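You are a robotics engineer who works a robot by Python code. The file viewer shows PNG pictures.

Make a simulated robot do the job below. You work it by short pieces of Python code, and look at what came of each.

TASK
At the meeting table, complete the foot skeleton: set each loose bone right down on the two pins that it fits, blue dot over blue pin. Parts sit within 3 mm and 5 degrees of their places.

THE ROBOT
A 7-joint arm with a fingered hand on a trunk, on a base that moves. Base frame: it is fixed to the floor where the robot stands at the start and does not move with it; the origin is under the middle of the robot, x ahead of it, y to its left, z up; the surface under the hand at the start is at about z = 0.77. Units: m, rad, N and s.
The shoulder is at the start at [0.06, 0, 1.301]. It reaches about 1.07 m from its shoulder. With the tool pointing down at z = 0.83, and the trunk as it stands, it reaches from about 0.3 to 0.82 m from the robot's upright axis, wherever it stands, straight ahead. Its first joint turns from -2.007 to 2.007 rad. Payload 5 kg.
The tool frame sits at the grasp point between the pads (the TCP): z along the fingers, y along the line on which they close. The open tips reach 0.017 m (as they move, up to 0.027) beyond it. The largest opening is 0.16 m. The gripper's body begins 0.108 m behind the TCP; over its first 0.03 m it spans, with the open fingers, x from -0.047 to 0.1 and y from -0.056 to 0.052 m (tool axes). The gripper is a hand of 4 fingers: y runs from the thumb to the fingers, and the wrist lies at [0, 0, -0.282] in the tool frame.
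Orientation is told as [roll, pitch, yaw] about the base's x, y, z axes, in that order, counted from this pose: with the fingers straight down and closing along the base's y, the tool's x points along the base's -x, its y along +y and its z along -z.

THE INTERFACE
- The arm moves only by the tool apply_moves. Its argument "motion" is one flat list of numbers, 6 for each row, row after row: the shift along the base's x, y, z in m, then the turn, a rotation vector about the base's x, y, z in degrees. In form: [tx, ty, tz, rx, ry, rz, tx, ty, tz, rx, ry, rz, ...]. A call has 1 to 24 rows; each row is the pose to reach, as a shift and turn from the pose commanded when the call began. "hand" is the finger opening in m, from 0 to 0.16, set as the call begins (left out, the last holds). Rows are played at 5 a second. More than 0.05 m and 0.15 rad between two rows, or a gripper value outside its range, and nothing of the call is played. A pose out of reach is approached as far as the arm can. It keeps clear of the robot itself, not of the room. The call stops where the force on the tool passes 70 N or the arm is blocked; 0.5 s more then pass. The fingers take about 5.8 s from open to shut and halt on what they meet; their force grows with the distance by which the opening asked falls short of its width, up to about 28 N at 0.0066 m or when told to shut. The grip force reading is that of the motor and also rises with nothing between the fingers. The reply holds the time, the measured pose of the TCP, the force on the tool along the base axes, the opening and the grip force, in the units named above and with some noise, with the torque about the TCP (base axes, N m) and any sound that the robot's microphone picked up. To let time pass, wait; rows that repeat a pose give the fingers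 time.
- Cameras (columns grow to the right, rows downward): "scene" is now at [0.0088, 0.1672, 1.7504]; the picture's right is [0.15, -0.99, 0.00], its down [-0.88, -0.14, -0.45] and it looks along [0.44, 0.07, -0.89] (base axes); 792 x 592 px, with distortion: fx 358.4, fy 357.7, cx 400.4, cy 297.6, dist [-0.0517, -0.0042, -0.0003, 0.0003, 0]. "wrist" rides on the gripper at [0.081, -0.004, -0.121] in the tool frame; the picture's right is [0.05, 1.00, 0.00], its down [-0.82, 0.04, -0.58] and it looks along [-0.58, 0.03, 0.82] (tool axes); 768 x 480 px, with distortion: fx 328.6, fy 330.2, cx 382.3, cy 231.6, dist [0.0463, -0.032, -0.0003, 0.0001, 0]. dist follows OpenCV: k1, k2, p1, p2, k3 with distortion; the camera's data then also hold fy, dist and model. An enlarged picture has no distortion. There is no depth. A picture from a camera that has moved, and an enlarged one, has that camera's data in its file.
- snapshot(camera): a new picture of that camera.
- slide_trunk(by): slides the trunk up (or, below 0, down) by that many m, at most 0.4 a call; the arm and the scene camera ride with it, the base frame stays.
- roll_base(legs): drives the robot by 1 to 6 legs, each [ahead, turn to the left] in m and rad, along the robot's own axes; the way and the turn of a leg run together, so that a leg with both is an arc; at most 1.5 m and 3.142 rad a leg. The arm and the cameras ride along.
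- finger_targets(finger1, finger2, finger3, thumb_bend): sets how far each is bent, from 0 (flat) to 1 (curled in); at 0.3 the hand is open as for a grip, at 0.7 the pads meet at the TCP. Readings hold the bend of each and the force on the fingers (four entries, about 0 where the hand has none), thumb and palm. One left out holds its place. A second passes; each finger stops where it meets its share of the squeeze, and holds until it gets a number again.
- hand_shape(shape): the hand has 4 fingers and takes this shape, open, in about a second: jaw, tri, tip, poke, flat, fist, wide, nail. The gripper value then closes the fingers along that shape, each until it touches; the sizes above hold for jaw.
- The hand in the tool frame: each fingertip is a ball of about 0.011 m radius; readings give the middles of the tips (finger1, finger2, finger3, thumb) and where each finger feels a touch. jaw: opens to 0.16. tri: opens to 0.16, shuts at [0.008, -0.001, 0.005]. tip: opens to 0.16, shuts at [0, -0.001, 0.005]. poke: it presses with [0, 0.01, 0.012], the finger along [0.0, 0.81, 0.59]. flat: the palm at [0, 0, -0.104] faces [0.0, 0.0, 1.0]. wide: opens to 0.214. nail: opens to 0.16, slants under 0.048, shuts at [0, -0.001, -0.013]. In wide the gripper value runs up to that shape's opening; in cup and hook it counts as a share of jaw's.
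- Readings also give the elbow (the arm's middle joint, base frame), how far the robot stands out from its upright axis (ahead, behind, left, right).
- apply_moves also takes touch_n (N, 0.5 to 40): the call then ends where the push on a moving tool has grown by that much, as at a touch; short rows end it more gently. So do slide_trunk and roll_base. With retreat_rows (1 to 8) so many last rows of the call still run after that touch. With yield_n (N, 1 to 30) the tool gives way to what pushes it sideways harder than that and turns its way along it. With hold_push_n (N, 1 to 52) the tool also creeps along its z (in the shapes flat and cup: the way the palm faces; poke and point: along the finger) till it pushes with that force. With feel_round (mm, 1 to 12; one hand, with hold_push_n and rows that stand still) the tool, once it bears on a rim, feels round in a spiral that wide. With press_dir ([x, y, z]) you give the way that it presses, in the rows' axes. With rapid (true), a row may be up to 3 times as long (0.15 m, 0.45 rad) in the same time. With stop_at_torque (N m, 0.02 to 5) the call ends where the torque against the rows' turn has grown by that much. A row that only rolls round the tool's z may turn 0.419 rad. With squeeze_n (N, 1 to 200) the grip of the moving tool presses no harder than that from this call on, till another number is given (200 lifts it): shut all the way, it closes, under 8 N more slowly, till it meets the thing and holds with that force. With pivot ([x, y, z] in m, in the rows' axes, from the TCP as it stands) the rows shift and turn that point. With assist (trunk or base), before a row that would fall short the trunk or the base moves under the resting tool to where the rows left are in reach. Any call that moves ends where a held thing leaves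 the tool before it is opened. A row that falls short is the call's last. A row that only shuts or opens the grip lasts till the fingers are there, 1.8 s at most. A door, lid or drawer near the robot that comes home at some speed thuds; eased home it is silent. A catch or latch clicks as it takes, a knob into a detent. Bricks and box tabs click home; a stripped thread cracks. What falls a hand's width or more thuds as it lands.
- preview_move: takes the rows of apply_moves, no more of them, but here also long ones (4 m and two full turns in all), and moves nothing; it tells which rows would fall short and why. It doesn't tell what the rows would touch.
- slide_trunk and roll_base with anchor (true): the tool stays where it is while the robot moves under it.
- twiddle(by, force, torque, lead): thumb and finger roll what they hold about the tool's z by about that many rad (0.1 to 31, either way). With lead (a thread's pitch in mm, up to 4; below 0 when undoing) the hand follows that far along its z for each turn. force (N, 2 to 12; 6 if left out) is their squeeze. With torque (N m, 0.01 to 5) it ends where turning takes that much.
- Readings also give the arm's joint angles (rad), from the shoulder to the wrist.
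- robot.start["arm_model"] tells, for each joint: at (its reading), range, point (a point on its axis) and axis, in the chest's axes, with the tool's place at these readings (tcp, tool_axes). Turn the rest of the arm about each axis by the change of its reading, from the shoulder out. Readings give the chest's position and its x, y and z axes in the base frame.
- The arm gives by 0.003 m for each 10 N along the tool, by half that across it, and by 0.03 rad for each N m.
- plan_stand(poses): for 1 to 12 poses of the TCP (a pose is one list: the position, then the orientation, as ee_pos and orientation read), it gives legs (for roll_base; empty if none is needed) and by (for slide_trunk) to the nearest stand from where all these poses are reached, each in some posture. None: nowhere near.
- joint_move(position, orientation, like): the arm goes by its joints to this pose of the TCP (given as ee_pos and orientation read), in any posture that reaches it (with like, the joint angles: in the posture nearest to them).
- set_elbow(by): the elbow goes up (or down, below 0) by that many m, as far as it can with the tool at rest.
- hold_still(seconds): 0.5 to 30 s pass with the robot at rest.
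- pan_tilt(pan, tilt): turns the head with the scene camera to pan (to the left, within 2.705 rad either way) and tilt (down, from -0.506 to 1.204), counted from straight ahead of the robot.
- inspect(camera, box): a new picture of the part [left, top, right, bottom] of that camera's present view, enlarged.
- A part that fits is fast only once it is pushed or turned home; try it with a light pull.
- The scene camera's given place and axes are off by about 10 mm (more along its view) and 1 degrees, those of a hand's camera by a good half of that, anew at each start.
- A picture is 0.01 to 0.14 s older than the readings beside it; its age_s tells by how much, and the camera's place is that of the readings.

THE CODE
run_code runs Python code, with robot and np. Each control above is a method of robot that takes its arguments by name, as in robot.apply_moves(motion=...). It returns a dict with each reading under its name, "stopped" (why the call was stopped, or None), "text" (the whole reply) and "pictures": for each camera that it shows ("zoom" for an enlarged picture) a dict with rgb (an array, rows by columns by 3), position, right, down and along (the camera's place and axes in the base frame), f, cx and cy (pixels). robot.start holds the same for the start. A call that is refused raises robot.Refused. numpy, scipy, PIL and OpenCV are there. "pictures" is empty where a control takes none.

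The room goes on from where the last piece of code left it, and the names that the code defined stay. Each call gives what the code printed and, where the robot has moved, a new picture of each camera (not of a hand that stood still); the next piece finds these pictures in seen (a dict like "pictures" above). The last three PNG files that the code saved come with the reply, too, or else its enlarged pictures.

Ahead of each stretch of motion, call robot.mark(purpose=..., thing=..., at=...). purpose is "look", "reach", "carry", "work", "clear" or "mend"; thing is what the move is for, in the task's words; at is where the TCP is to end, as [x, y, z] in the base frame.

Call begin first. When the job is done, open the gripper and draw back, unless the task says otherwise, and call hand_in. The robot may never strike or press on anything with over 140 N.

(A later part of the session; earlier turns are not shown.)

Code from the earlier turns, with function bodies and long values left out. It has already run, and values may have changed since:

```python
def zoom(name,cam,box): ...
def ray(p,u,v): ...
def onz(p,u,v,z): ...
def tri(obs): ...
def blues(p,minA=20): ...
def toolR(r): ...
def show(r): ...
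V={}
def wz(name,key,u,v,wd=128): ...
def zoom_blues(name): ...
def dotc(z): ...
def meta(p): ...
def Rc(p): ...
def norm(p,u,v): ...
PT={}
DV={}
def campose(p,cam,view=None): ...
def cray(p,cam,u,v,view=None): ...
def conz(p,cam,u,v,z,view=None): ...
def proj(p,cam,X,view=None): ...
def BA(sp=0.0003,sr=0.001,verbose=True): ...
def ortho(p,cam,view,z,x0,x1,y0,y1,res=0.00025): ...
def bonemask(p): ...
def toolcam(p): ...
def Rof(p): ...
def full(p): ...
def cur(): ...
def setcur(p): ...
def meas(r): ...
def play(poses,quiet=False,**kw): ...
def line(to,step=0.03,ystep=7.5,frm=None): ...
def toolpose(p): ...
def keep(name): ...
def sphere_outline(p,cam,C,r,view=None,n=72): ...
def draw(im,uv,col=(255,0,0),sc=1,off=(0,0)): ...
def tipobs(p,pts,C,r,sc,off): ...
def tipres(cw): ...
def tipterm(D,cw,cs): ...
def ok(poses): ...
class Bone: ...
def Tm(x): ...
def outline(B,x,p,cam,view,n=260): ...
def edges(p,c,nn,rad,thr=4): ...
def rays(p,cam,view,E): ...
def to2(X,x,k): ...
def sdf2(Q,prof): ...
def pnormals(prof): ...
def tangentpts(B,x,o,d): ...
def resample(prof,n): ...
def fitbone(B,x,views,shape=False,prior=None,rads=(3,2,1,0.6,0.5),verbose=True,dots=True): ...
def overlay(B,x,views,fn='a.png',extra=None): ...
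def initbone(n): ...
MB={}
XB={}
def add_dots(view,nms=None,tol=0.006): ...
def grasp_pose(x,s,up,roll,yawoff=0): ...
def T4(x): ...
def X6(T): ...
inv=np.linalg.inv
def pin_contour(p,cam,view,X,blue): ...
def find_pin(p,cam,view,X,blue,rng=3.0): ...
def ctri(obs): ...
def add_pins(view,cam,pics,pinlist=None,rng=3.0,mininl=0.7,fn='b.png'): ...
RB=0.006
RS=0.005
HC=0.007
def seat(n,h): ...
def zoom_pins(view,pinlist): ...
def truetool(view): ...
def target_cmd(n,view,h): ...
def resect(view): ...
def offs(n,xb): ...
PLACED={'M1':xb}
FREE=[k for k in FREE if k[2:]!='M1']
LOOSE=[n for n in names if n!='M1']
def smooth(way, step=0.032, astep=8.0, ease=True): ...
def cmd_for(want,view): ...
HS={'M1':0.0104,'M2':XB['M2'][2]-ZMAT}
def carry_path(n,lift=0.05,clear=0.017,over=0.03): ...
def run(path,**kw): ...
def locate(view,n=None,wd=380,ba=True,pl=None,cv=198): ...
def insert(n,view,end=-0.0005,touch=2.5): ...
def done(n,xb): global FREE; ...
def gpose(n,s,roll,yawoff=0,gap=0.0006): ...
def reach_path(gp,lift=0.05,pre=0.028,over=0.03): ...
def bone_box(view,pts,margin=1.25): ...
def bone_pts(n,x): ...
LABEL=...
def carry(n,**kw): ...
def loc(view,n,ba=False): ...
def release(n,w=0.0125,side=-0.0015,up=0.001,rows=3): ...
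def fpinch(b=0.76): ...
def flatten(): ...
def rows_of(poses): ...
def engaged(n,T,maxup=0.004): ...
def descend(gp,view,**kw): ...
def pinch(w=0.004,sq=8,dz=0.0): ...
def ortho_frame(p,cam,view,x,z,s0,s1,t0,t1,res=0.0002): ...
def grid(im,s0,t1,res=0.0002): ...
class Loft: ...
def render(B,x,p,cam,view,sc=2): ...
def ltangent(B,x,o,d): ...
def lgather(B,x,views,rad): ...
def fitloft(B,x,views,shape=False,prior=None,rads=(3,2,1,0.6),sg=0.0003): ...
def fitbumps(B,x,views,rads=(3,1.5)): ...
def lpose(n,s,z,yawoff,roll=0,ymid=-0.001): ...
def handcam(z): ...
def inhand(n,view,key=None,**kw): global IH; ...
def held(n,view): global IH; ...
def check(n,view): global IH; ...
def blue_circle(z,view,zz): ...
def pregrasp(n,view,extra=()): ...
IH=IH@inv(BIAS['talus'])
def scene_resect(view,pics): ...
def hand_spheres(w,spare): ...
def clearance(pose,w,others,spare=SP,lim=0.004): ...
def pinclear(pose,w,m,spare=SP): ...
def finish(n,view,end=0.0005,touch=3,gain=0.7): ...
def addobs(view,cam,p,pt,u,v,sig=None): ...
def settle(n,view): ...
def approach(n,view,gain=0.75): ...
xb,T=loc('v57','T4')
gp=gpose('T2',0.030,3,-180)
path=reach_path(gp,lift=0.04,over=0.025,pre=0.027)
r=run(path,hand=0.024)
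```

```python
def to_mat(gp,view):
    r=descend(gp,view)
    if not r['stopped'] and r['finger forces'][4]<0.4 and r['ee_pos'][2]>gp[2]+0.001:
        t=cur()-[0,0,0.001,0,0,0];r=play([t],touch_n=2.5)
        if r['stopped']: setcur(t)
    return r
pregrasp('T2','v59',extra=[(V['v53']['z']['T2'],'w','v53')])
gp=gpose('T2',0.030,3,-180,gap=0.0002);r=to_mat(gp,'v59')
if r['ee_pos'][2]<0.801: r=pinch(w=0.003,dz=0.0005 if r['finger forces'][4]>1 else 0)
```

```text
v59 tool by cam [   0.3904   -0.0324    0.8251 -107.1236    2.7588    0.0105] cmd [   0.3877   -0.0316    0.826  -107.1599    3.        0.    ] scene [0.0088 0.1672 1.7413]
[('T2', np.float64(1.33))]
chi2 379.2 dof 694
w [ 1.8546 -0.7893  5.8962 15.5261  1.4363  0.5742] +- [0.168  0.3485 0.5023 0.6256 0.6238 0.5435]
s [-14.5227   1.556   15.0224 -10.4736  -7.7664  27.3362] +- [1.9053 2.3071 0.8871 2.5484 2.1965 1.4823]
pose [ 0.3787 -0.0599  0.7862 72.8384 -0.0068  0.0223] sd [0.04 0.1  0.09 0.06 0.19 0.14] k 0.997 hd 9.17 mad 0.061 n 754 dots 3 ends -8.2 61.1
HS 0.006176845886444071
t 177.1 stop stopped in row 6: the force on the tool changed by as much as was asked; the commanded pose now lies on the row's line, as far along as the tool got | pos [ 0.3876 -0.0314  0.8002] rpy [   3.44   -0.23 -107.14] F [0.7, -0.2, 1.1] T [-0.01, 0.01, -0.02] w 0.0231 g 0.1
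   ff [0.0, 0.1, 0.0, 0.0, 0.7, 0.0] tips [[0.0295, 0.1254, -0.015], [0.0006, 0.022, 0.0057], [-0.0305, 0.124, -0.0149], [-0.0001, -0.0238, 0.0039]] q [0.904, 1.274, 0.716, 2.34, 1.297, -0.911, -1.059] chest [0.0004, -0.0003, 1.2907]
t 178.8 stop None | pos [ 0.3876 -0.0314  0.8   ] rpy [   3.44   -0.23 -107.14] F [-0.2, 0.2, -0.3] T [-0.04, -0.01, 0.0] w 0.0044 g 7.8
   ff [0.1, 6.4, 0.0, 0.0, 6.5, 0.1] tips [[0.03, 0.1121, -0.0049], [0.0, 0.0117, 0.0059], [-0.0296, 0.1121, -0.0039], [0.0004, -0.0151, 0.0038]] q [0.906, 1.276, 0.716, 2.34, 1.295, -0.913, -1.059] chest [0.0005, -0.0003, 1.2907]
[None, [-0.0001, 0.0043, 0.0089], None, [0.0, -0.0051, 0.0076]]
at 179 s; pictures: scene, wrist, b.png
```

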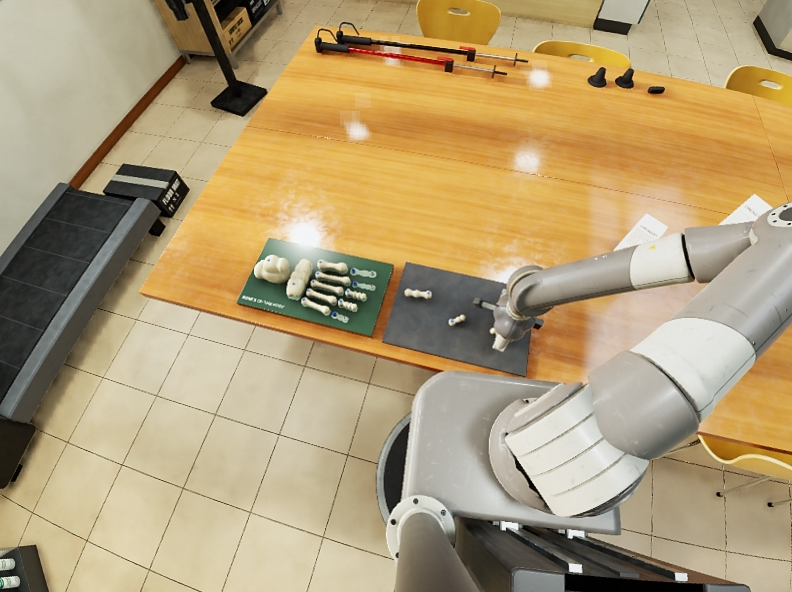

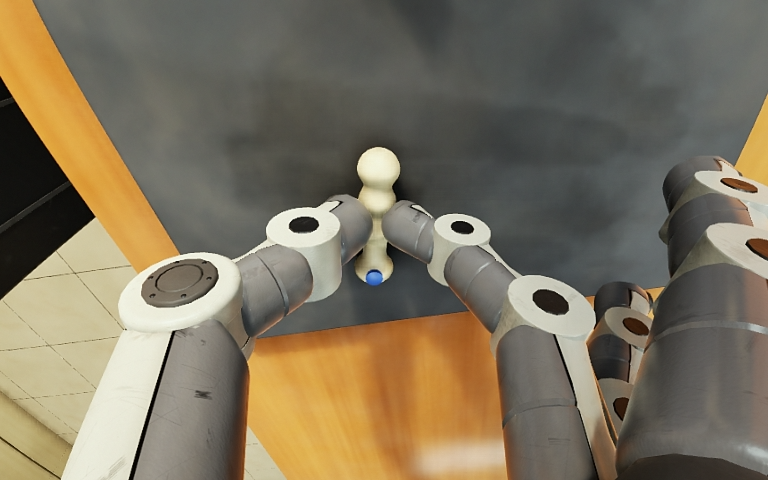

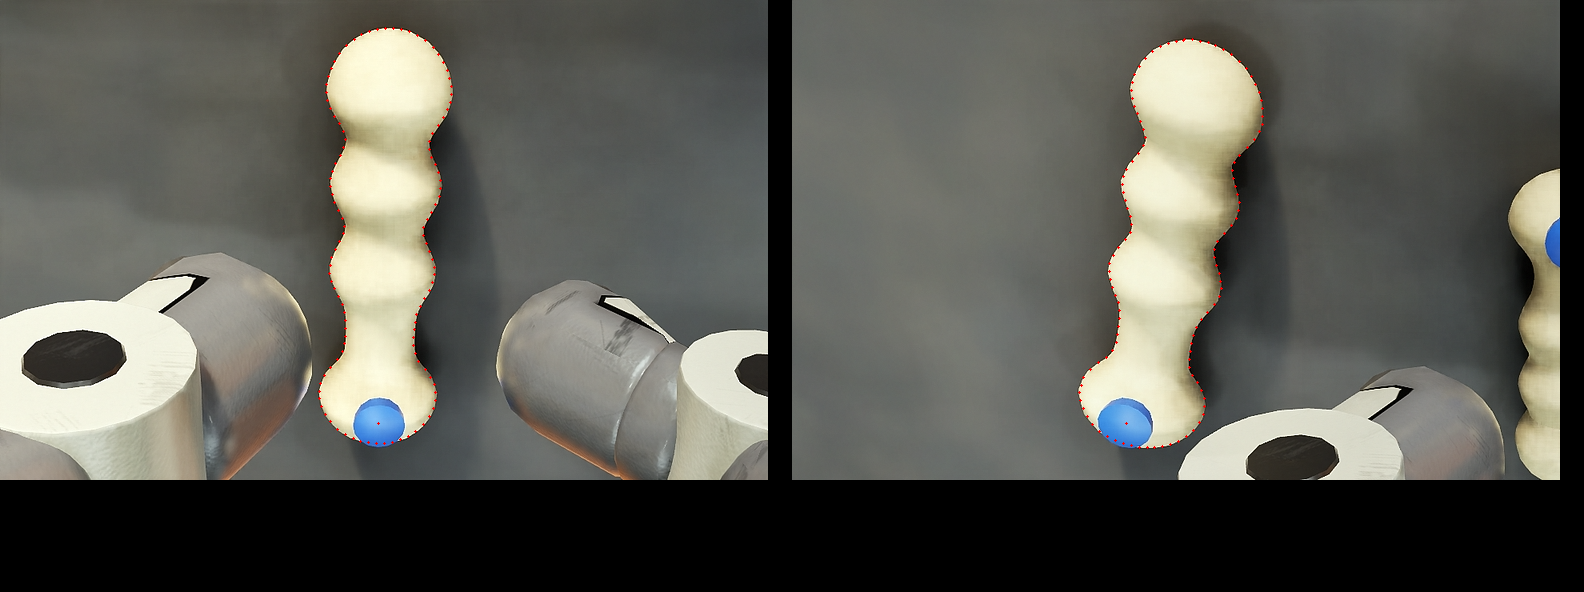

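```python
def carry_path(n,lift=0.05,clear=0.017,over=0.03,wrap=0):
    hv=X6(T4(seat(n,HS[n]+clear))@inv(IH));hv[3]+=wrap;c=cur();dy=hv[3]-c[3]
    up=c+[0,0,lift,0.04*dy,0,0];up[2]=max(up[2],hv[2]+over*0.7);ov=hv+[0,0,over,-0.04*dy,0,0]
    path=smooth([up,ov,hv],step=0.03,astep=8.5);print(len(path),'rows; hover',hv,'IH',X6(IH));return path
HS['T2']=0.007;held('T2','v60');print(X6(truetool('v60')@IH));IH60=IH.copy();r=carry('T2',lift=0.045,over=0.025,wrap=-360);print(r['elbow'])
```

```text
v60 tool by cam [   0.386    -0.0324    0.7999 -107.1247    3.358    -0.2067] cmd [   0.3863   -0.0301    0.8006 -107.1562    3.2945    0.0442] scene [0.0088 0.1672 1.7407]
pose [  0.0296  -0.001   -0.0126 180.0109   2.7404  -0.4167] sd [0.26 0.07 0.28 0.11 0.87 0.42] k 0.997 hd 9.17 mad 0.031 n 167 dots 1 ends -8.2 61.1
moved in grasp [ 1.2225 -1.2489  1.2607  0.0586 -0.6109 -0.2349]
[ 0.377  -0.0606  0.7874 72.9107 -0.6175 -0.2087]
23 rows; hover [   0.4867    0.3698    0.834  -275.1236    2.7406   -0.4157] IH [   0.0296   -0.001    -0.0126 -179.9891    2.7404   -0.4167]
t 184.0 stop None | pos [0.4881 0.369  0.834 ] rpy [ 2.81 -0.46 85.2 ] F [0.3, 0.1, 0.5] T [0.02, 0.01, -0.01] w 0.0035 g 7.8
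   ff [0.0, 6.4, 0.0, 0.0, 6.0, 0.1] tips [[0.0302, 0.096, 0.004], [0.0, 0.0117, 0.0059], [-0.0297, 0.0955, 0.0033], [-0.0004, -0.0134, 0.0043]] q [-0.141, 1.269, 0.761, 1.604, 2.276, -0.918, 1.731] chest [0.0004, -0.0002, 1.291]
[0.4298, 0.0822, 1.379]
at 184 s; pictures: scene, wrist, a.png
```

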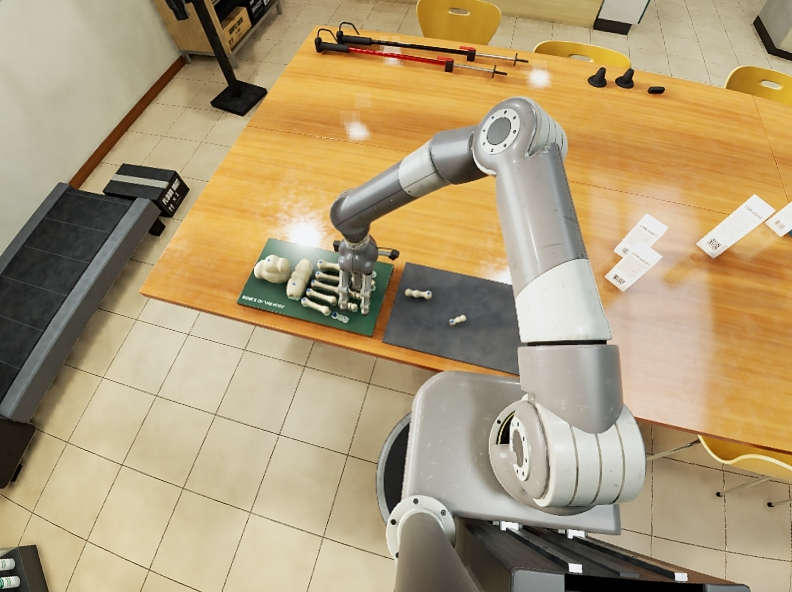

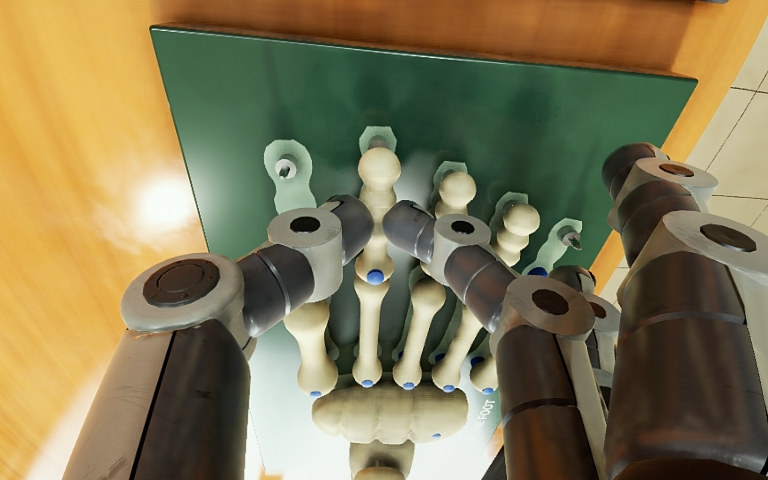

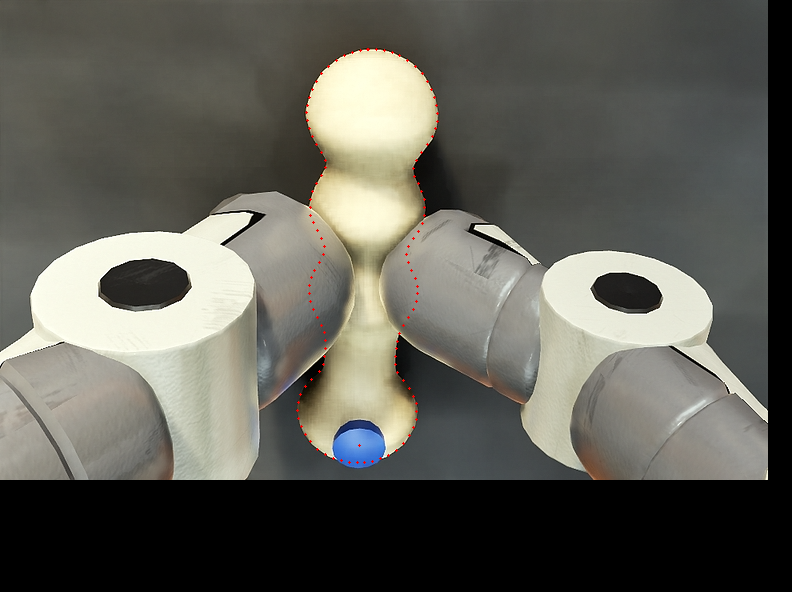

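```python
xb,T=loc('v61','T2',True)
def ring(k):
    a=np.linspace(0,2*np.pi,36);cc=np.c_[np.cos(a),np.sin(a),0*a];R_=RB if k[0]=='b' else RS
    return np.vstack([PT[k]+cc*R_,PT[k]+cc*R_-[0,0,HC],PT[k]+cc[::4]*0.0008+[0,0,0.01]])
def showpin(view,k,n,xb,fn='b.png'):
    z=wz(view,'chk',*proj(V[view]['w'],'w',PT[k],view));overlay(MB[n],xb,[(z,'w',view),(V[view]['z'][n],'w',view)],fn,extra=ring(k))
showpin('v61','s_T2','T2',xb);print(DV['v61']*1e3)
```

```text
v61 tool by cam [ 0.4854  0.3683  0.8325 85.0798  2.9234 -0.4657] cmd [   0.4867    0.3698    0.834  -275.1236    2.7406   -0.4157] scene [0.0087 0.1673 1.741 ]
v61 {'s_T1': (0.9, -0.03)}
   p_M1 area ratio 0.96
   p_M2 area ratio 1.2
   p_M3 area ratio 1.2
   p_M4 area ratio 1.18
chi2 392.7 dof 704
w [ 1.7234 -0.7419  5.9409 15.6347  1.3778  0.4263] +- [0.1626 0.3475 0.4979 0.6115 0.6199 0.5382]
s [-14.617    1.7668  15.0701 -10.4021  -7.6753  27.1365] +- [1.9026 2.3028 0.8778 2.5463 2.1953 1.4811]
pose [   0.0295   -0.0008   -0.0126 -179.9762    4.0027   -0.8277] sd [0.28 0.07 0.33 0.1  0.87 0.4 ] k 0.997 hd 9.17 mad 0.038 n 171 dots 1 ends -8.2 61.1
T2 over collars (along,across,up) blue [ 1.06  0.33 23.13] steel [ 1.06  0.49 23.41] yaw,roll,pitch [ 0.18  1.17 -0.31]
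[ 1.3511  0.4297  0.4613  0.7241 -1.6995 -0.9666]
at 184 s; pictures: a.png, b.png
```

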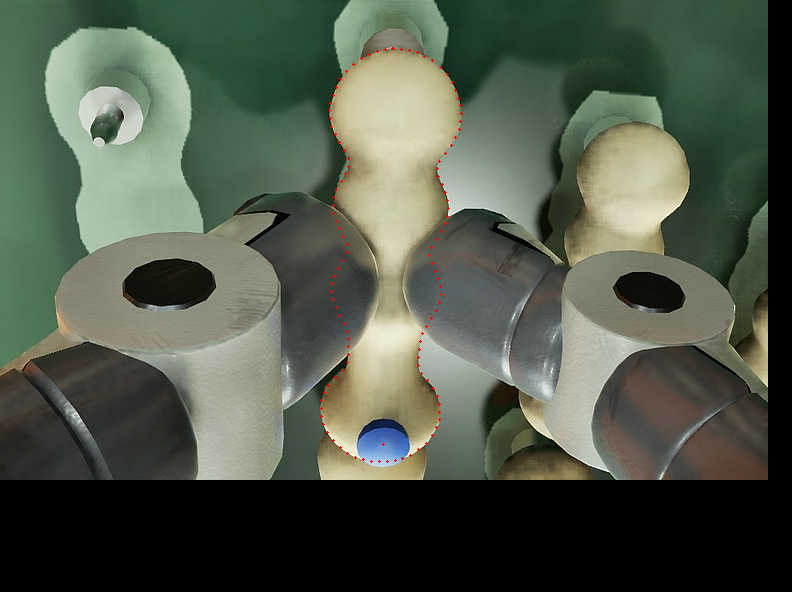

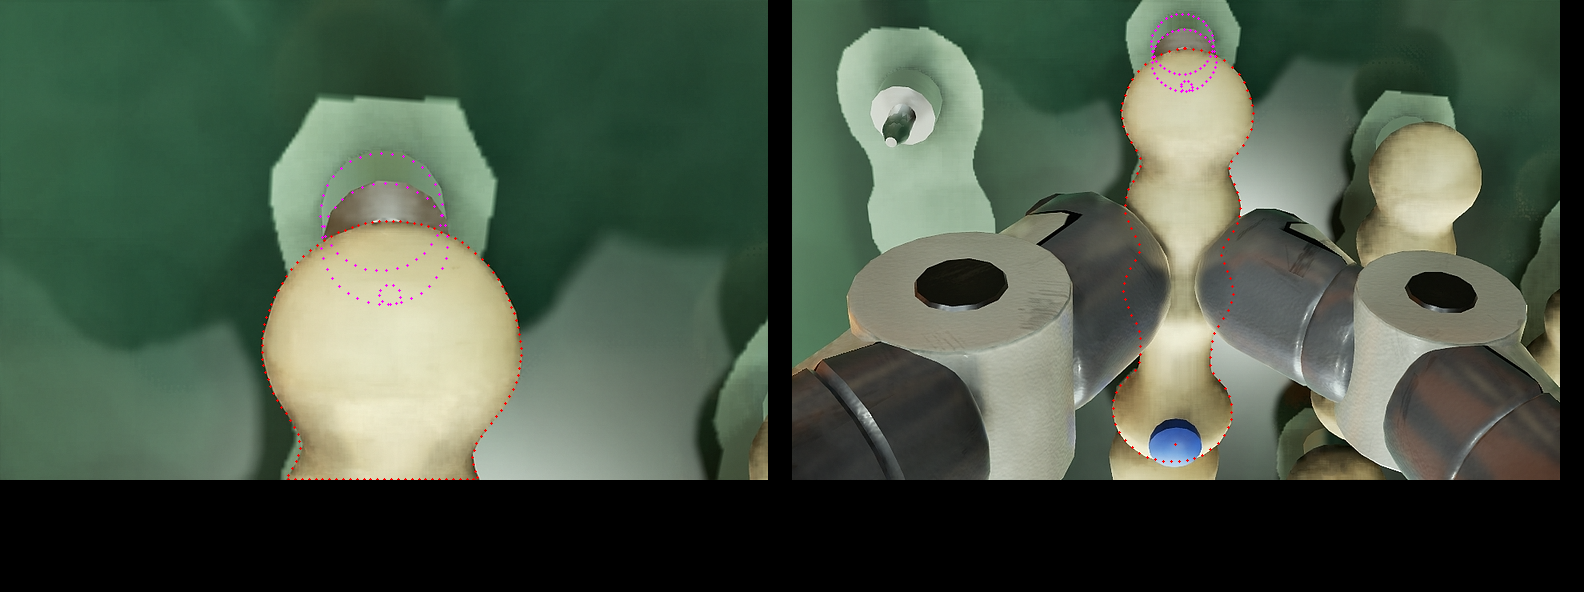

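```python
r=approach('T2','v61')
```

```text
to [   0.4866    0.3706    0.8295 -275.318     3.9141   -0.7243]
t 184.8 stop None | pos [0.4867 0.3719 0.8287] rpy [ 3.95 -0.74 84.86] F [-0.2, 0.6, -0.1] T [-0.02, 0.02, 0.01] w 0.0035 g 7.9
   ff [0.1, 6.5, 0.1, 0.0, 6.0, 0.0] tips [[0.0302, 0.096, 0.004], [0.0, 0.0117, 0.0059], [-0.0297, 0.0955, 0.0033], [-0.0004, -0.0134, 0.0043]] q [-0.136, 1.288, 0.768, 1.585, 2.295, -0.927, 1.712] chest [0.0005, 0.0002, 1.291]
at 185 s; pictures: scene, wrist
```

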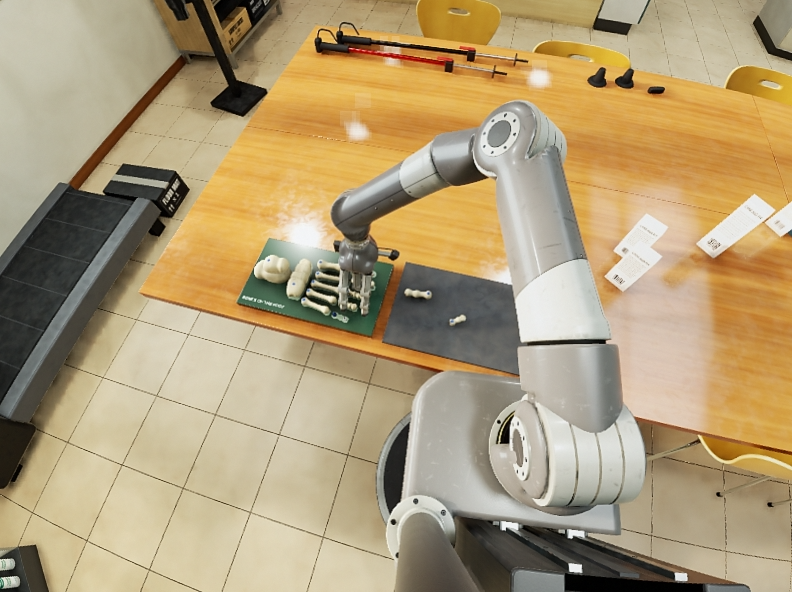

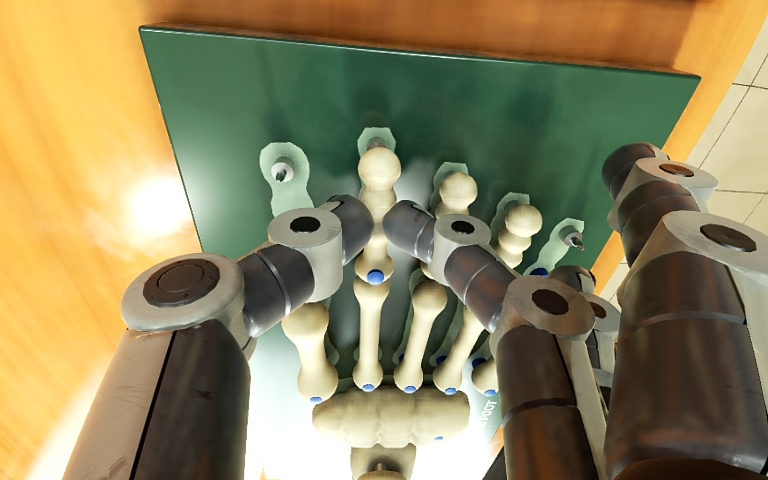

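```python
xb,T=loc('v62','T2');showpin('v62','s_T2','T2',xb,'a.png');r=finish('T2','v62',end=0.0008)
```

```text
v62 tool by cam [ 0.4864  0.3708  0.8292 84.6616  3.9472 -0.7808] cmd [   0.4866    0.3706    0.8295 -275.318     3.9141   -0.7243] scene [0.0089 0.168  1.7409]
v62 {'s_T1': (0.81, -0.07)}
   p_M1 area ratio 0.87
   p_M2 area ratio 1.18
   p_M3 area ratio 1.16
   p_M4 area ratio 1.14
   p_M5 area ratio 1.19
   p_mid area ratio 0.84
resect [ 0.71 -1.05 -0.23 -1.18 -0.68 -0.65] res [0.4 0.3 0.4 0.1 0.7]
pose [   0.0297   -0.0008   -0.0129 -179.9869    3.8271   -0.6159] sd [0.21 0.07 0.24 0.11 0.87 0.45] k 0.997 hd 9.17 mad 0.043 n 167 dots 1 ends -8.2 61.1
T2 over collars (along,across,up) blue [ 0.04  0.33 18.77] steel [ 0.04  0.12 18.68] yaw,roll,pitch [-0.23 -0.07  0.1 ]
t 186.4 stop None | pos [0.4864 0.3709 0.8171] rpy [ 3.95 -0.74 84.86] F [0.2, -0.7, -0.7] T [-0.02, -0.01, 0.01] w 0.0035 g 8.0
   ff [0.1, 6.5, 0.0, 0.0, 6.0, 0.0] tips [[0.0302, 0.096, 0.004], [0.0, 0.0117, 0.0059], [-0.0297, 0.0955, 0.0033], [-0.0004, -0.0134, 0.0043]] q [-0.136, 1.319, 0.771, 1.567, 2.269, -0.929, 1.721] chest [0.0002, 0.0004, 1.2922]
at 186 s; pictures: scene, wrist, a.png
```

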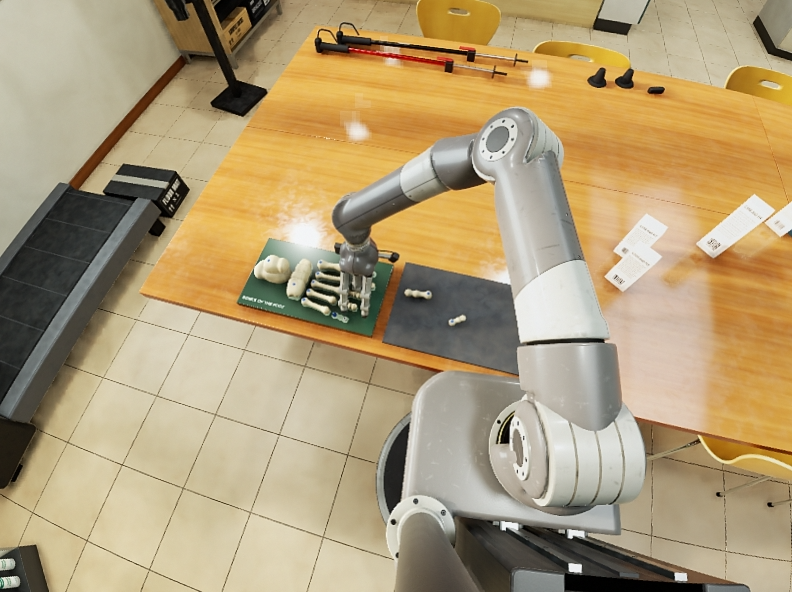

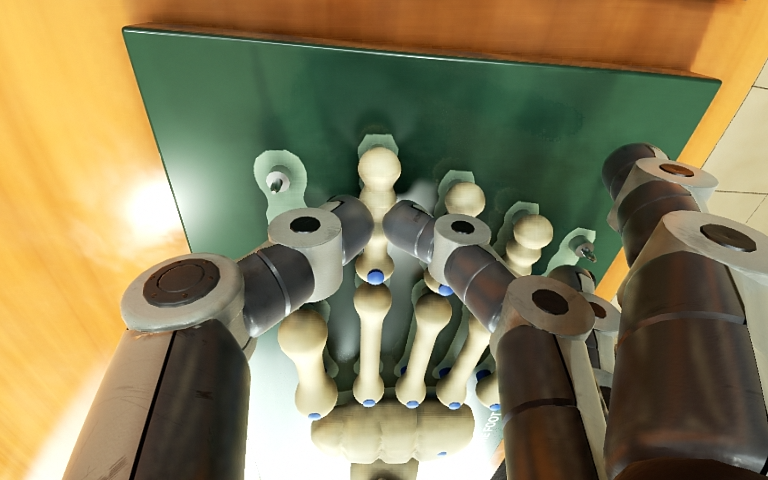

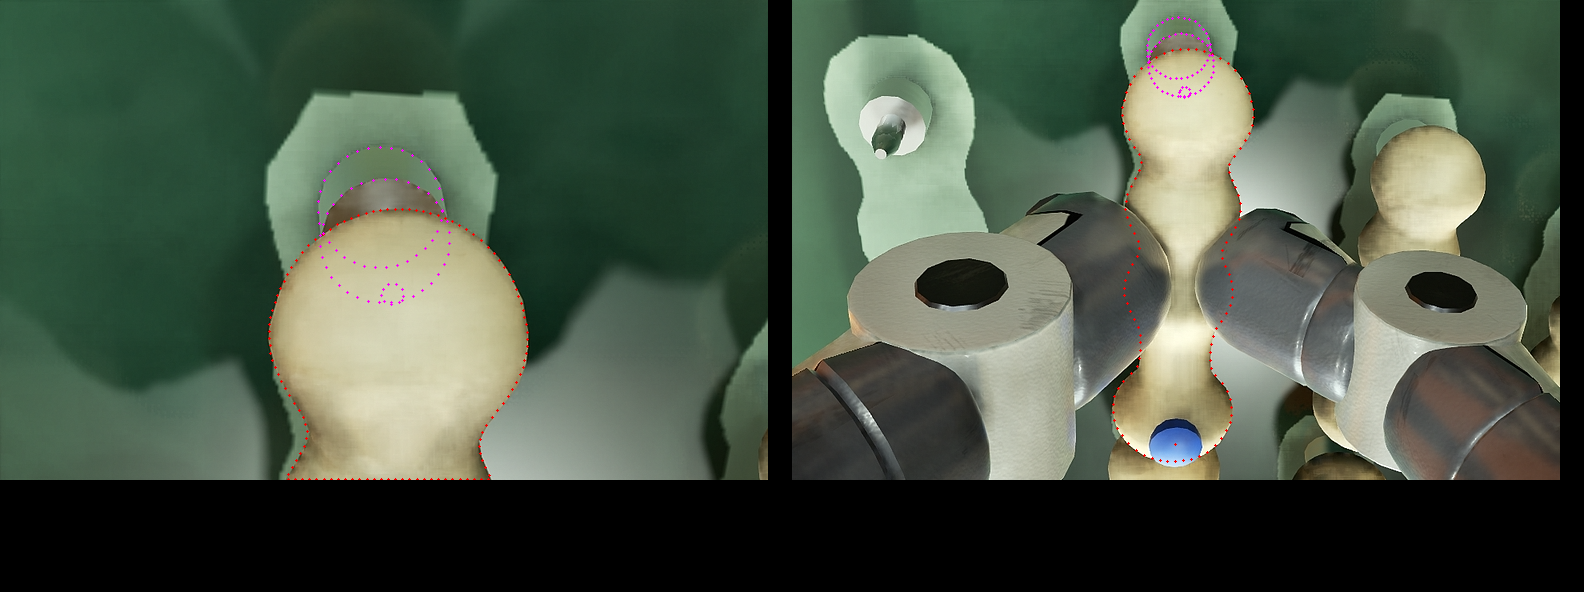

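```python
print(r.get('touch'));xb,T=loc('v63','T2')
if engaged('T2',T): r=release('T2',w=0.0135,side=0.0,up=0.0,rows=1)
```

```text
[None, [-0.0003, 0.0035, 0.0094], None, [0.0002, -0.0052, 0.0083]]
v63 tool by cam [ 0.487   0.3707  0.8177 84.6986  3.9889 -0.7463] cmd [   0.4865    0.3706    0.8186 -275.1548    3.862    -0.652 ] scene [0.0088 0.1676 1.7416]
v63 {'s_T1': (0.79, -0.06)}
   p_M1 area ratio 0.98
   p_M2 area ratio 1.12
   p_M3 area ratio 1.11
   p_M4 area ratio 1.11
   p_M5 area ratio 1.12
   p_mid area ratio 0.69
   p_T3 area ratio 0.88
resect [ 0.35 -0.55  0.16  0.16 -0.17 -0.74] res [0.3 0.3 0.3 0.4 0.5 0.5]
pose [   0.0297   -0.0007   -0.013  -179.9176    4.2919   -0.7715] sd [0.16 0.07 0.2  0.11 0.87 0.41] k 0.997 hd 9.17 mad 0.037 n 162 dots 1 ends -8.2 61.1
T2 over collars (along,across,up) blue [-0.59  0.42  7.69] steel [-0.59  0.31  7.7 ] yaw,roll,pitch [-0.12  0.31 -0.01]
t 187.7 stop None | pos [0.4865 0.371  0.8174] rpy [ 3.95 -0.74 84.74] F [-0.6, -0.4, -0.3] T [0.01, 0.04, -0.04] w 0.0118 g 0.0
   ff [0.0, 0.1, 0.0, 0.0, 0.1, 0.1] tips [[0.0296, 0.1185, -0.0098], [-0.0005, 0.0173, 0.0065], [-0.0304, 0.1182, -0.0087], [0.0002, -0.018, 0.0042]] q [-0.136, 1.319, 0.771, 1.567, 2.269, -0.929, 1.721] chest [0.0002, 0.0004, 1.2922]
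None
at 188 s; pictures: scene, wrist, a.png
```

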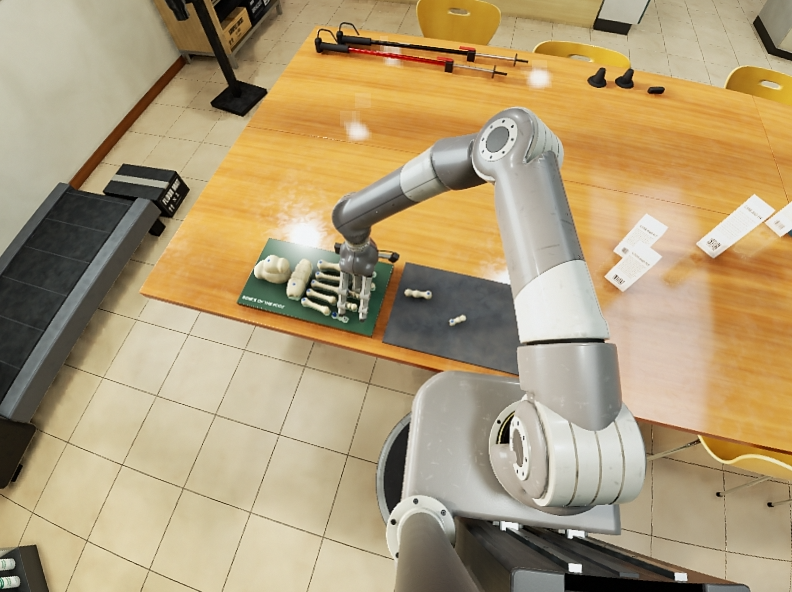

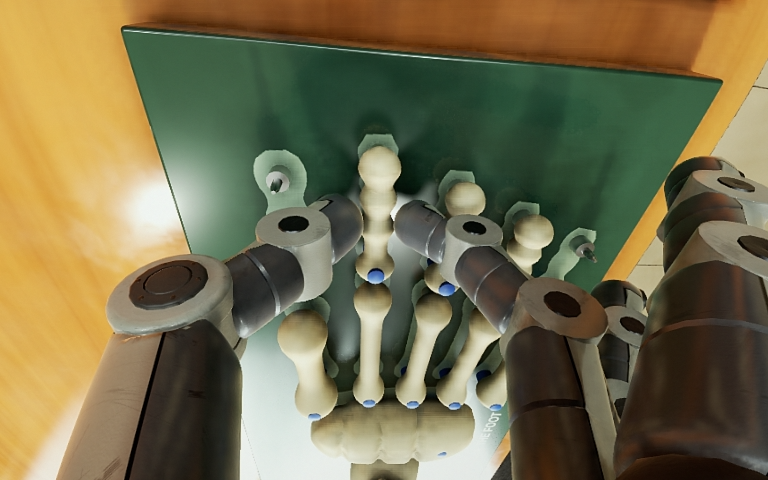

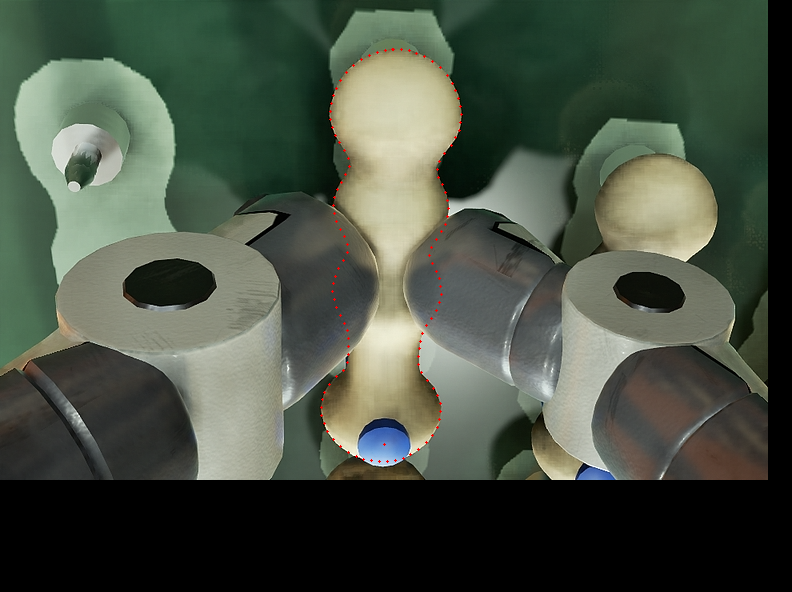

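```python
print(cur())
settle('T2','v64')
```

```text
[   0.4865    0.3706    0.8186 -275.1548    3.862    -0.652 ]
v64 tool by cam [ 0.4872  0.3707  0.818  84.6795  3.9815 -0.7703] cmd [   0.4865    0.3706    0.8186 -275.1548    3.862    -0.652 ] scene [0.0088 0.1676 1.7416]
v64 {'s_T1': (0.77, -0.04)}
   p_M1 area ratio 0.97
   p_M2 area ratio 1.17
   p_M3 area ratio 1.13
   p_M4 area ratio 1.14
   p_M5 area ratio 1.21
   p_mid area ratio 0.75
   p_T3 area ratio 1.19
resect [ 0.18 -0.43 -0.3  -0.45  0.02 -0.95] res [0.4 0.1 0.2 0.3 0.4 0.8 0.4]
pose [   0.0295   -0.0006   -0.0135 -179.9019    4.3394   -1.0151] sd [0.12 0.06 0.16 0.1  0.84 0.32] k 0.997 hd 9.17 mad 0.043 n 227 dots 1 ends -8.2 61.1
T2 over collars (along,across,up) blue [-0.52  0.28  6.97] steel [-0.52  0.18  7.21] yaw,roll,pitch [-0.12  0.36 -0.26]
at 188 s; pictures: a.png
```

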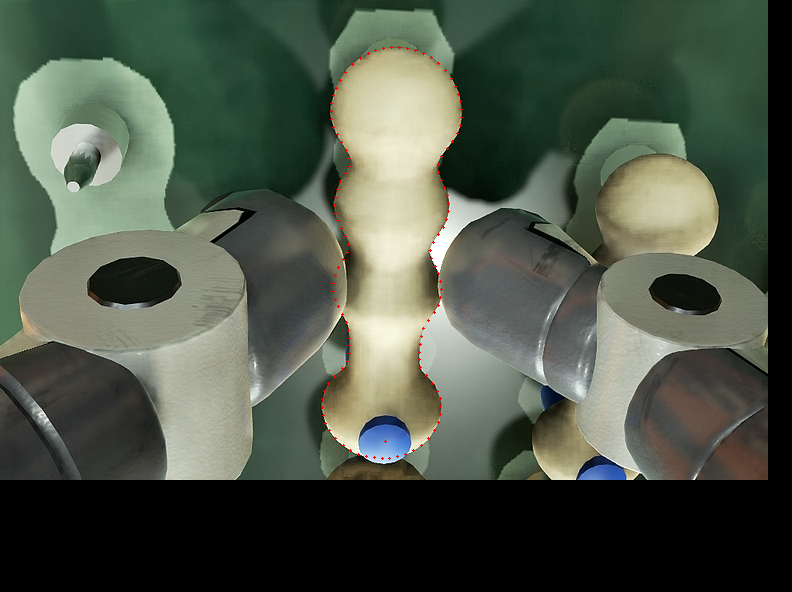

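```python
print(XB['T1'],XB['T5'],LOOSE,FREE)
gp=gpose('T1',0.018,3,-360);print(gp)
for w_ in (0.0135,0.018,0.022): print(w_,clearance(X6(truetool('v64')),w_,{k:PLACED[k] for k in ('T3','T4','M1','M2','M3')}))
path=reach_path(gp,lift=0.04,over=0.025,pre=0.027)
robot.mark(purpose='reach',thing=LABEL['T1'],at=gp[:3].tolist())
r=run(path,hand=0.03)
```

```text
[ 0.4823  0.1817  0.7892 89.8128 -0.     -0.0028] [  0.4059   0.1071   0.7865 -59.8314   0.0009   0.0017] ['T1', 'T5'] ['b_T1', 's_T1', 'b_T5', 's_T5']
[   0.4822    0.1997    0.799  -270.1872    3.        0.    ]
0.0135 {('finger', 'T3'): 2.4}
0.018 {('finger', 'T3'): 0.8}
0.022 {('finger', 'T3'): -0.4}
9 rows to [   0.4822    0.1997    0.826  -270.1872    3.        0.    ]
t 189.9 stop None | pos [0.4829 0.1996 0.8245] rpy [ 2.98 -0.34 89.55] F [0.3, 0.3, 0.1] T [0.0, 0.01, -0.01] w 0.0307 g 0.0
   ff [0.0, 0.0, 0.0, 0.0, 0.0, 0.0] tips [[0.0303, 0.1257, -0.0148], [0.0002, 0.0259, 0.0064], [-0.0299, 0.1243, -0.0155], [0.0004, -0.0288, 0.0041]] q [0.19, 1.18, 0.712, 1.913, 2.058, -0.777, 1.59] chest [0.0012, 0.0, 1.2911]
at 190 s; pictures: scene, wrist
```

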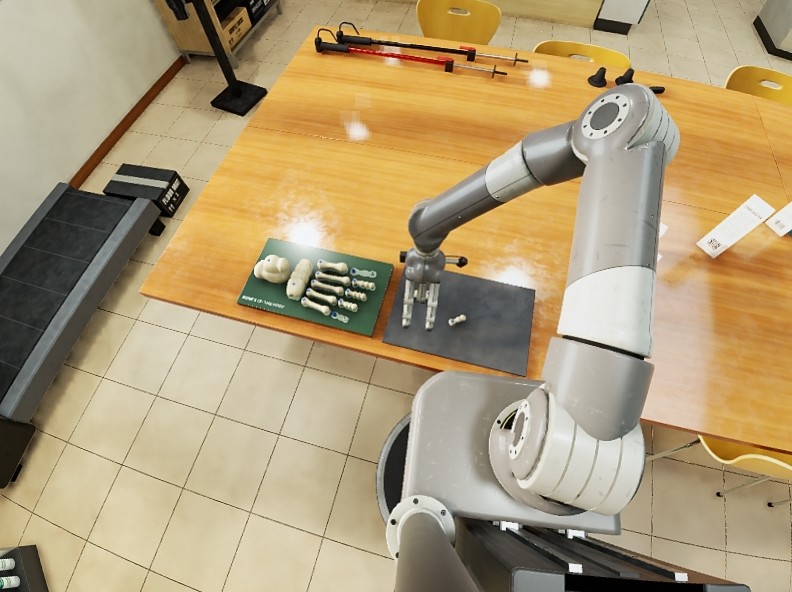

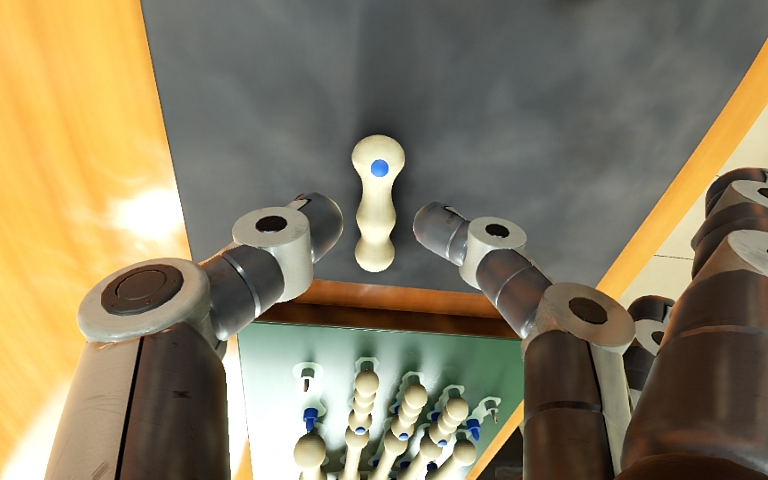

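```python
pregrasp('T1','v65',extra=[(V['v47']['z']['T1'],'w','v47')])
print(XB['T1'],MB['T1'].k,MB['T1'].hd)
pr=MB['T1'].prof;print(np.round(np.array(pr)*1e3,1).tolist())
```

```text
v65 tool by cam [ 0.484   0.2001  0.8243 89.4674  3.054  -0.3497] cmd [   0.4822    0.1997    0.826  -270.1872    3.        0.    ] scene [0.0092 0.1675 1.7406]
[('T1', np.float64(1.12))]
chi2 407.3 dof 744
w [ 1.681  -0.7493  5.7801 15.639   1.3982  0.4344] +- [0.1495 0.3455 0.49   0.5787 0.6046 0.5265]
s [-14.872    1.5741  14.7643 -10.529   -7.5364  27.0891] +- [1.8989 2.2926 0.8634 2.5394 2.1932 1.4788]
pose [ 0.4822  0.182   0.7889 89.9217  0.0387  0.1353] sd [0.04 0.08 0.09 0.06 0.18 0.12] k 0.984 hd 12.21 mad 0.051 n 689 dots 3 ends -10.5 69.8
HS 0.008867489748928814
[ 0.4822  0.182   0.7889 89.9217  0.0387  0.1353] 0.9837068721796941 0.012213300866938349
[[-10.5, 0.0], [-10.3, 1.9], [-10.0, 3.8], [-9.2, 5.5], [-8.6, 7.3], [-7.5, 8.9], [-6.2, 10.3], [-4.7, 11.4], [-3.0, 12.2], [-1.2, 12.8], [0.7, 12.8], [2.6, 12.3], [4.3, 11.5], [6.0, 10.6], [7.6, 9.6], [9.3, 8.8], [11.1, 8.1], [13.0, 7.7], [14.9, 7.4], [16.8, 7.3], [18.7, 7.3], [20.6, 7.5], [22.4, 7.8], [24.3, 8.2], [26.1, 8.8], [27.9, 9.5], [29.7, 10.1], [31.5, 10.6], [33.4, 10.8], [35.3, 10.6], [37.2, 10.2], [39.0, 9.5], [40.8, 8.9], [42.6, 8.3], [44.4, 7.8], [46.3, 7.8], [48.2, 8.3], [50.0, 9.0], [51.7, 9.7], [53.4, 10.5], [55.2, 11.2], [57.1, 11.5], [59.0, 11.4], [60.9, 11.1], [62.7, 10.5], [64.4, 9.7], [65.7, 8.3], [67.3, 7.1], [68.3, 5.5], [69.0, 3.7], [69.5, 1.9], [69.8, 0.0]]
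at 190 s; pictures: b.png
```

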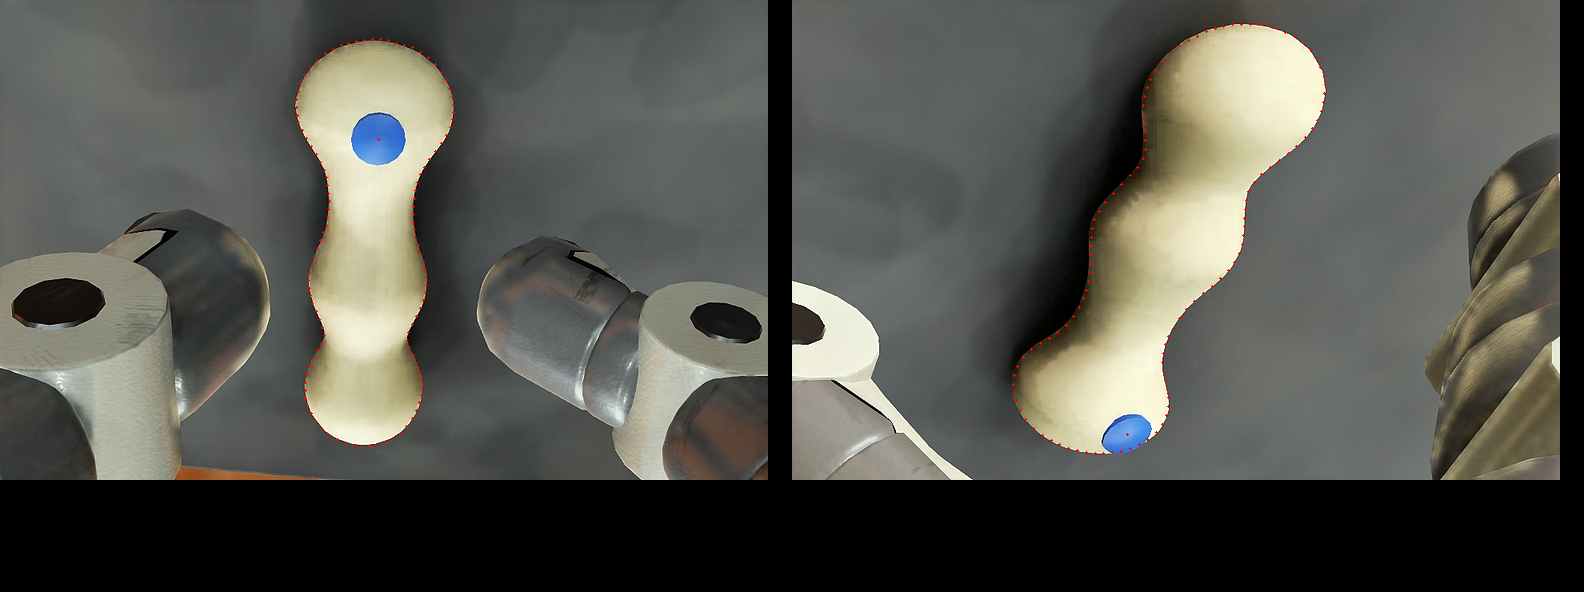

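```python
gp=gpose('T1',0.018,3,-360,gap=0.0004)
r=to_mat(gp,'v65')
r=pinch(w=0.005,dz=0.0005 if r['finger forces'][4]>1 else 0)
```

```text
t 191.8 stop None | pos [0.482  0.1984 0.7981] rpy [ 2.81  0.23 90.3 ] F [-0.5, 0.1, 0.6] T [-0.02, -0.03, 0.04] w 0.0308 g 0.1
   ff [0.1, 0.0, 0.1, 0.1, 0.6, 0.0] tips [[0.0303, 0.1257, -0.0148], [0.0002, 0.0259, 0.0064], [-0.0299, 0.1243, -0.0155], [0.0004, -0.0288, 0.0041]] q [0.157, 1.227, 0.674, 1.88, 2.011, -0.754, 1.599] chest [0.0009, -0.0001, 1.2911]
t 192.9 stop None | pos [0.4821 0.1984 0.7982] rpy [ 2.81  0.23 90.3 ] F [-0.2, 0.5, 0.7] T [0.01, 0.0, -0.04] w 0.0122 g 7.7
   ff [0.1, 5.7, 0.1, 0.0, 5.3, 0.1] tips [[0.0297, 0.114, -0.006], [-0.0007, 0.0153, 0.0053], [-0.0302, 0.1137, -0.006], [0.0002, -0.0171, 0.0031]] q [0.157, 1.227, 0.674, 1.88, 2.011, -0.754, 1.599] chest [0.0009, -0.0001, 1.2911]
[None, [0.0004, 0.0067, 0.0088], None, [0.0001, -0.0068, 0.0083]]
at 193 s; pictures: scene, wrist
```

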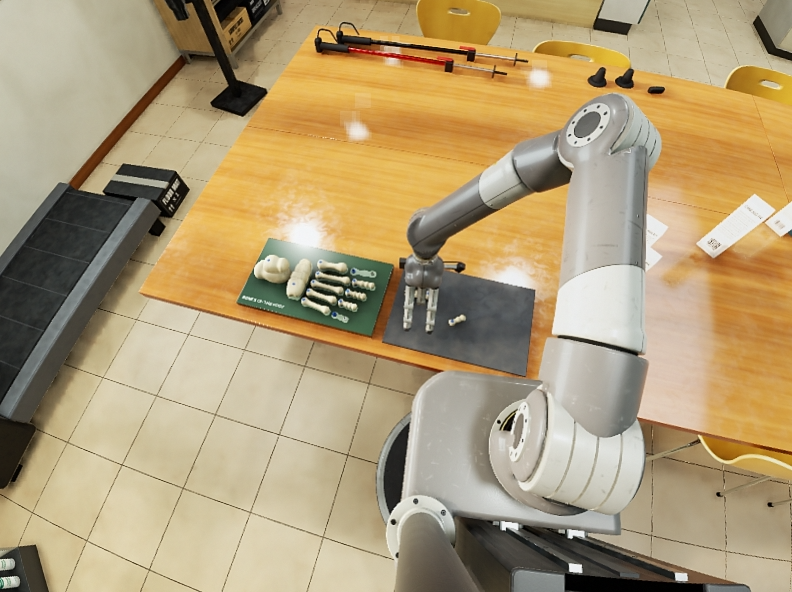

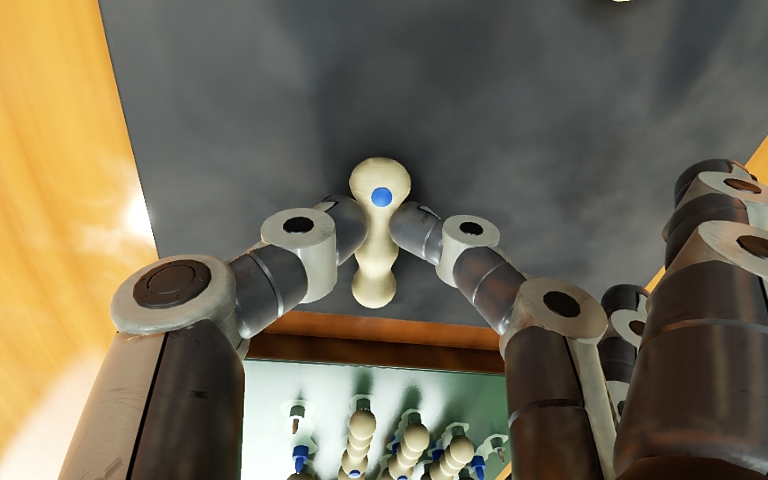

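```python
HS['T1']=0.009
held('T1','v66')
path=carry_path('T1',lift=0.045,over=0.02)
pv=robot.preview_move(motion=rows_of(path if len(path)<=24 else path[::-1][::2][::-1]));print(pv['text'])
for p_ in path:
    c_=clearance(p_,0.0122,PLACED,lim=0.012)
    print(np.round(p_,4),c_)
st=X6(T4(seat('T1',HS['T1']))@inv(IH))
for w_ in (0.0122,0.016,0.018): print(w_,clearance(st,w_,PLACED))
```

```text
v66 tool by cam [ 0.4822  0.2006  0.8002 90.1595  2.8724  0.3009] cmd [   0.4811    0.1996    0.8004 -269.7554    2.895     0.3477] scene [0.0088 0.1674 1.7405]
pose [-0.0174 -0.0003 -0.0096 -0.3619 -3.1283 -0.106 ] sd [0.19 0.06 0.35 0.09 0.62 0.2 ] k 0.984 hd 12.21 mad 0.043 n 203 dots 1 ends -10.5 69.8
moved in grasp [ 1.1202  0.2633  1.8178 -0.1327 -0.2959  0.0712]
24 rows; hover [  0.5313   0.3951   0.8333 -91.8057   3.1289   0.0861] IH [-0.0174 -0.0003 -0.0096 -0.3619 -3.1283 -0.106 ]
every row is in reach
fingertips at the last pose, as now bent (base frame): [[0.647, 0.42, 0.845], [0.547, 0.394, 0.828], [0.644, 0.361, 0.845], [0.515, 0.395, 0.829]]
[   0.4811    0.1996    0.8092 -268.4191    2.895     0.3477] {}
[   0.4812    0.1999    0.8268 -265.5495    2.8953    0.3474] {}
[   0.4832    0.2077    0.8383 -257.2364    2.9047    0.3369] {}
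[   0.4855    0.2169    0.8429 -248.9233    2.9156    0.3246] {}
[   0.488     0.2264    0.8452 -240.6102    2.9271    0.3118] {}
[   0.4905    0.2362    0.8466 -232.2971    2.9387    0.2988] {}
[   0.493     0.246     0.8477 -223.984     2.9504    0.2857] {}
[   0.4955    0.2558    0.8484 -215.6709    2.9622    0.2725] {}
[   0.4981    0.2657    0.849  -207.3578    2.974     0.2593] {}
[   0.5006    0.2756    0.8495 -199.0447    2.9858    0.2461] {}
[   0.5031    0.2855    0.8499 -190.7316    2.9977    0.2328] {}
[   0.5057    0.2954    0.8502 -182.4185    3.0096    0.2195] {}
[   0.5082    0.3053    0.8505 -174.1054    3.0215    0.2063] {}
[   0.5108    0.3153    0.8508 -165.7923    3.0333    0.193 ] {}
[   0.5133    0.3252    0.851  -157.4792    3.0452    0.1797] {}
[   0.5159    0.335     0.8512 -149.1661    3.057     0.1665] {}
[   0.5184    0.3449    0.8514 -140.853     3.0688    0.1533] {}
[   0.5209    0.3547    0.8514 -132.5399    3.0805    0.1402] {}
[   0.5234    0.3645    0.8513 -124.2268    3.0922    0.1271] {}
[   0.5259    0.3741    0.8509 -115.9137    3.1037    0.1142] {}
[   0.5283    0.3835    0.8499 -107.6006    3.1149    0.1017] {}
[  0.5305   0.3922   0.8472 -99.2875   3.1253   0.0901] {}
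[  0.5313   0.3951   0.8403 -94.2996   3.1289   0.0861] {}
[  0.5313   0.3951   0.8333 -91.8057   3.1289   0.0861] {('thumb', 'T2'): 9}
0.0122 {('thumb', 'T2'): 1.1}
0.016 {('thumb', 'T2'): -0.5}
0.018 {('thumb', 'T2'): -1.3}
at 193 s; pictures: scene, wrist, a.png
```

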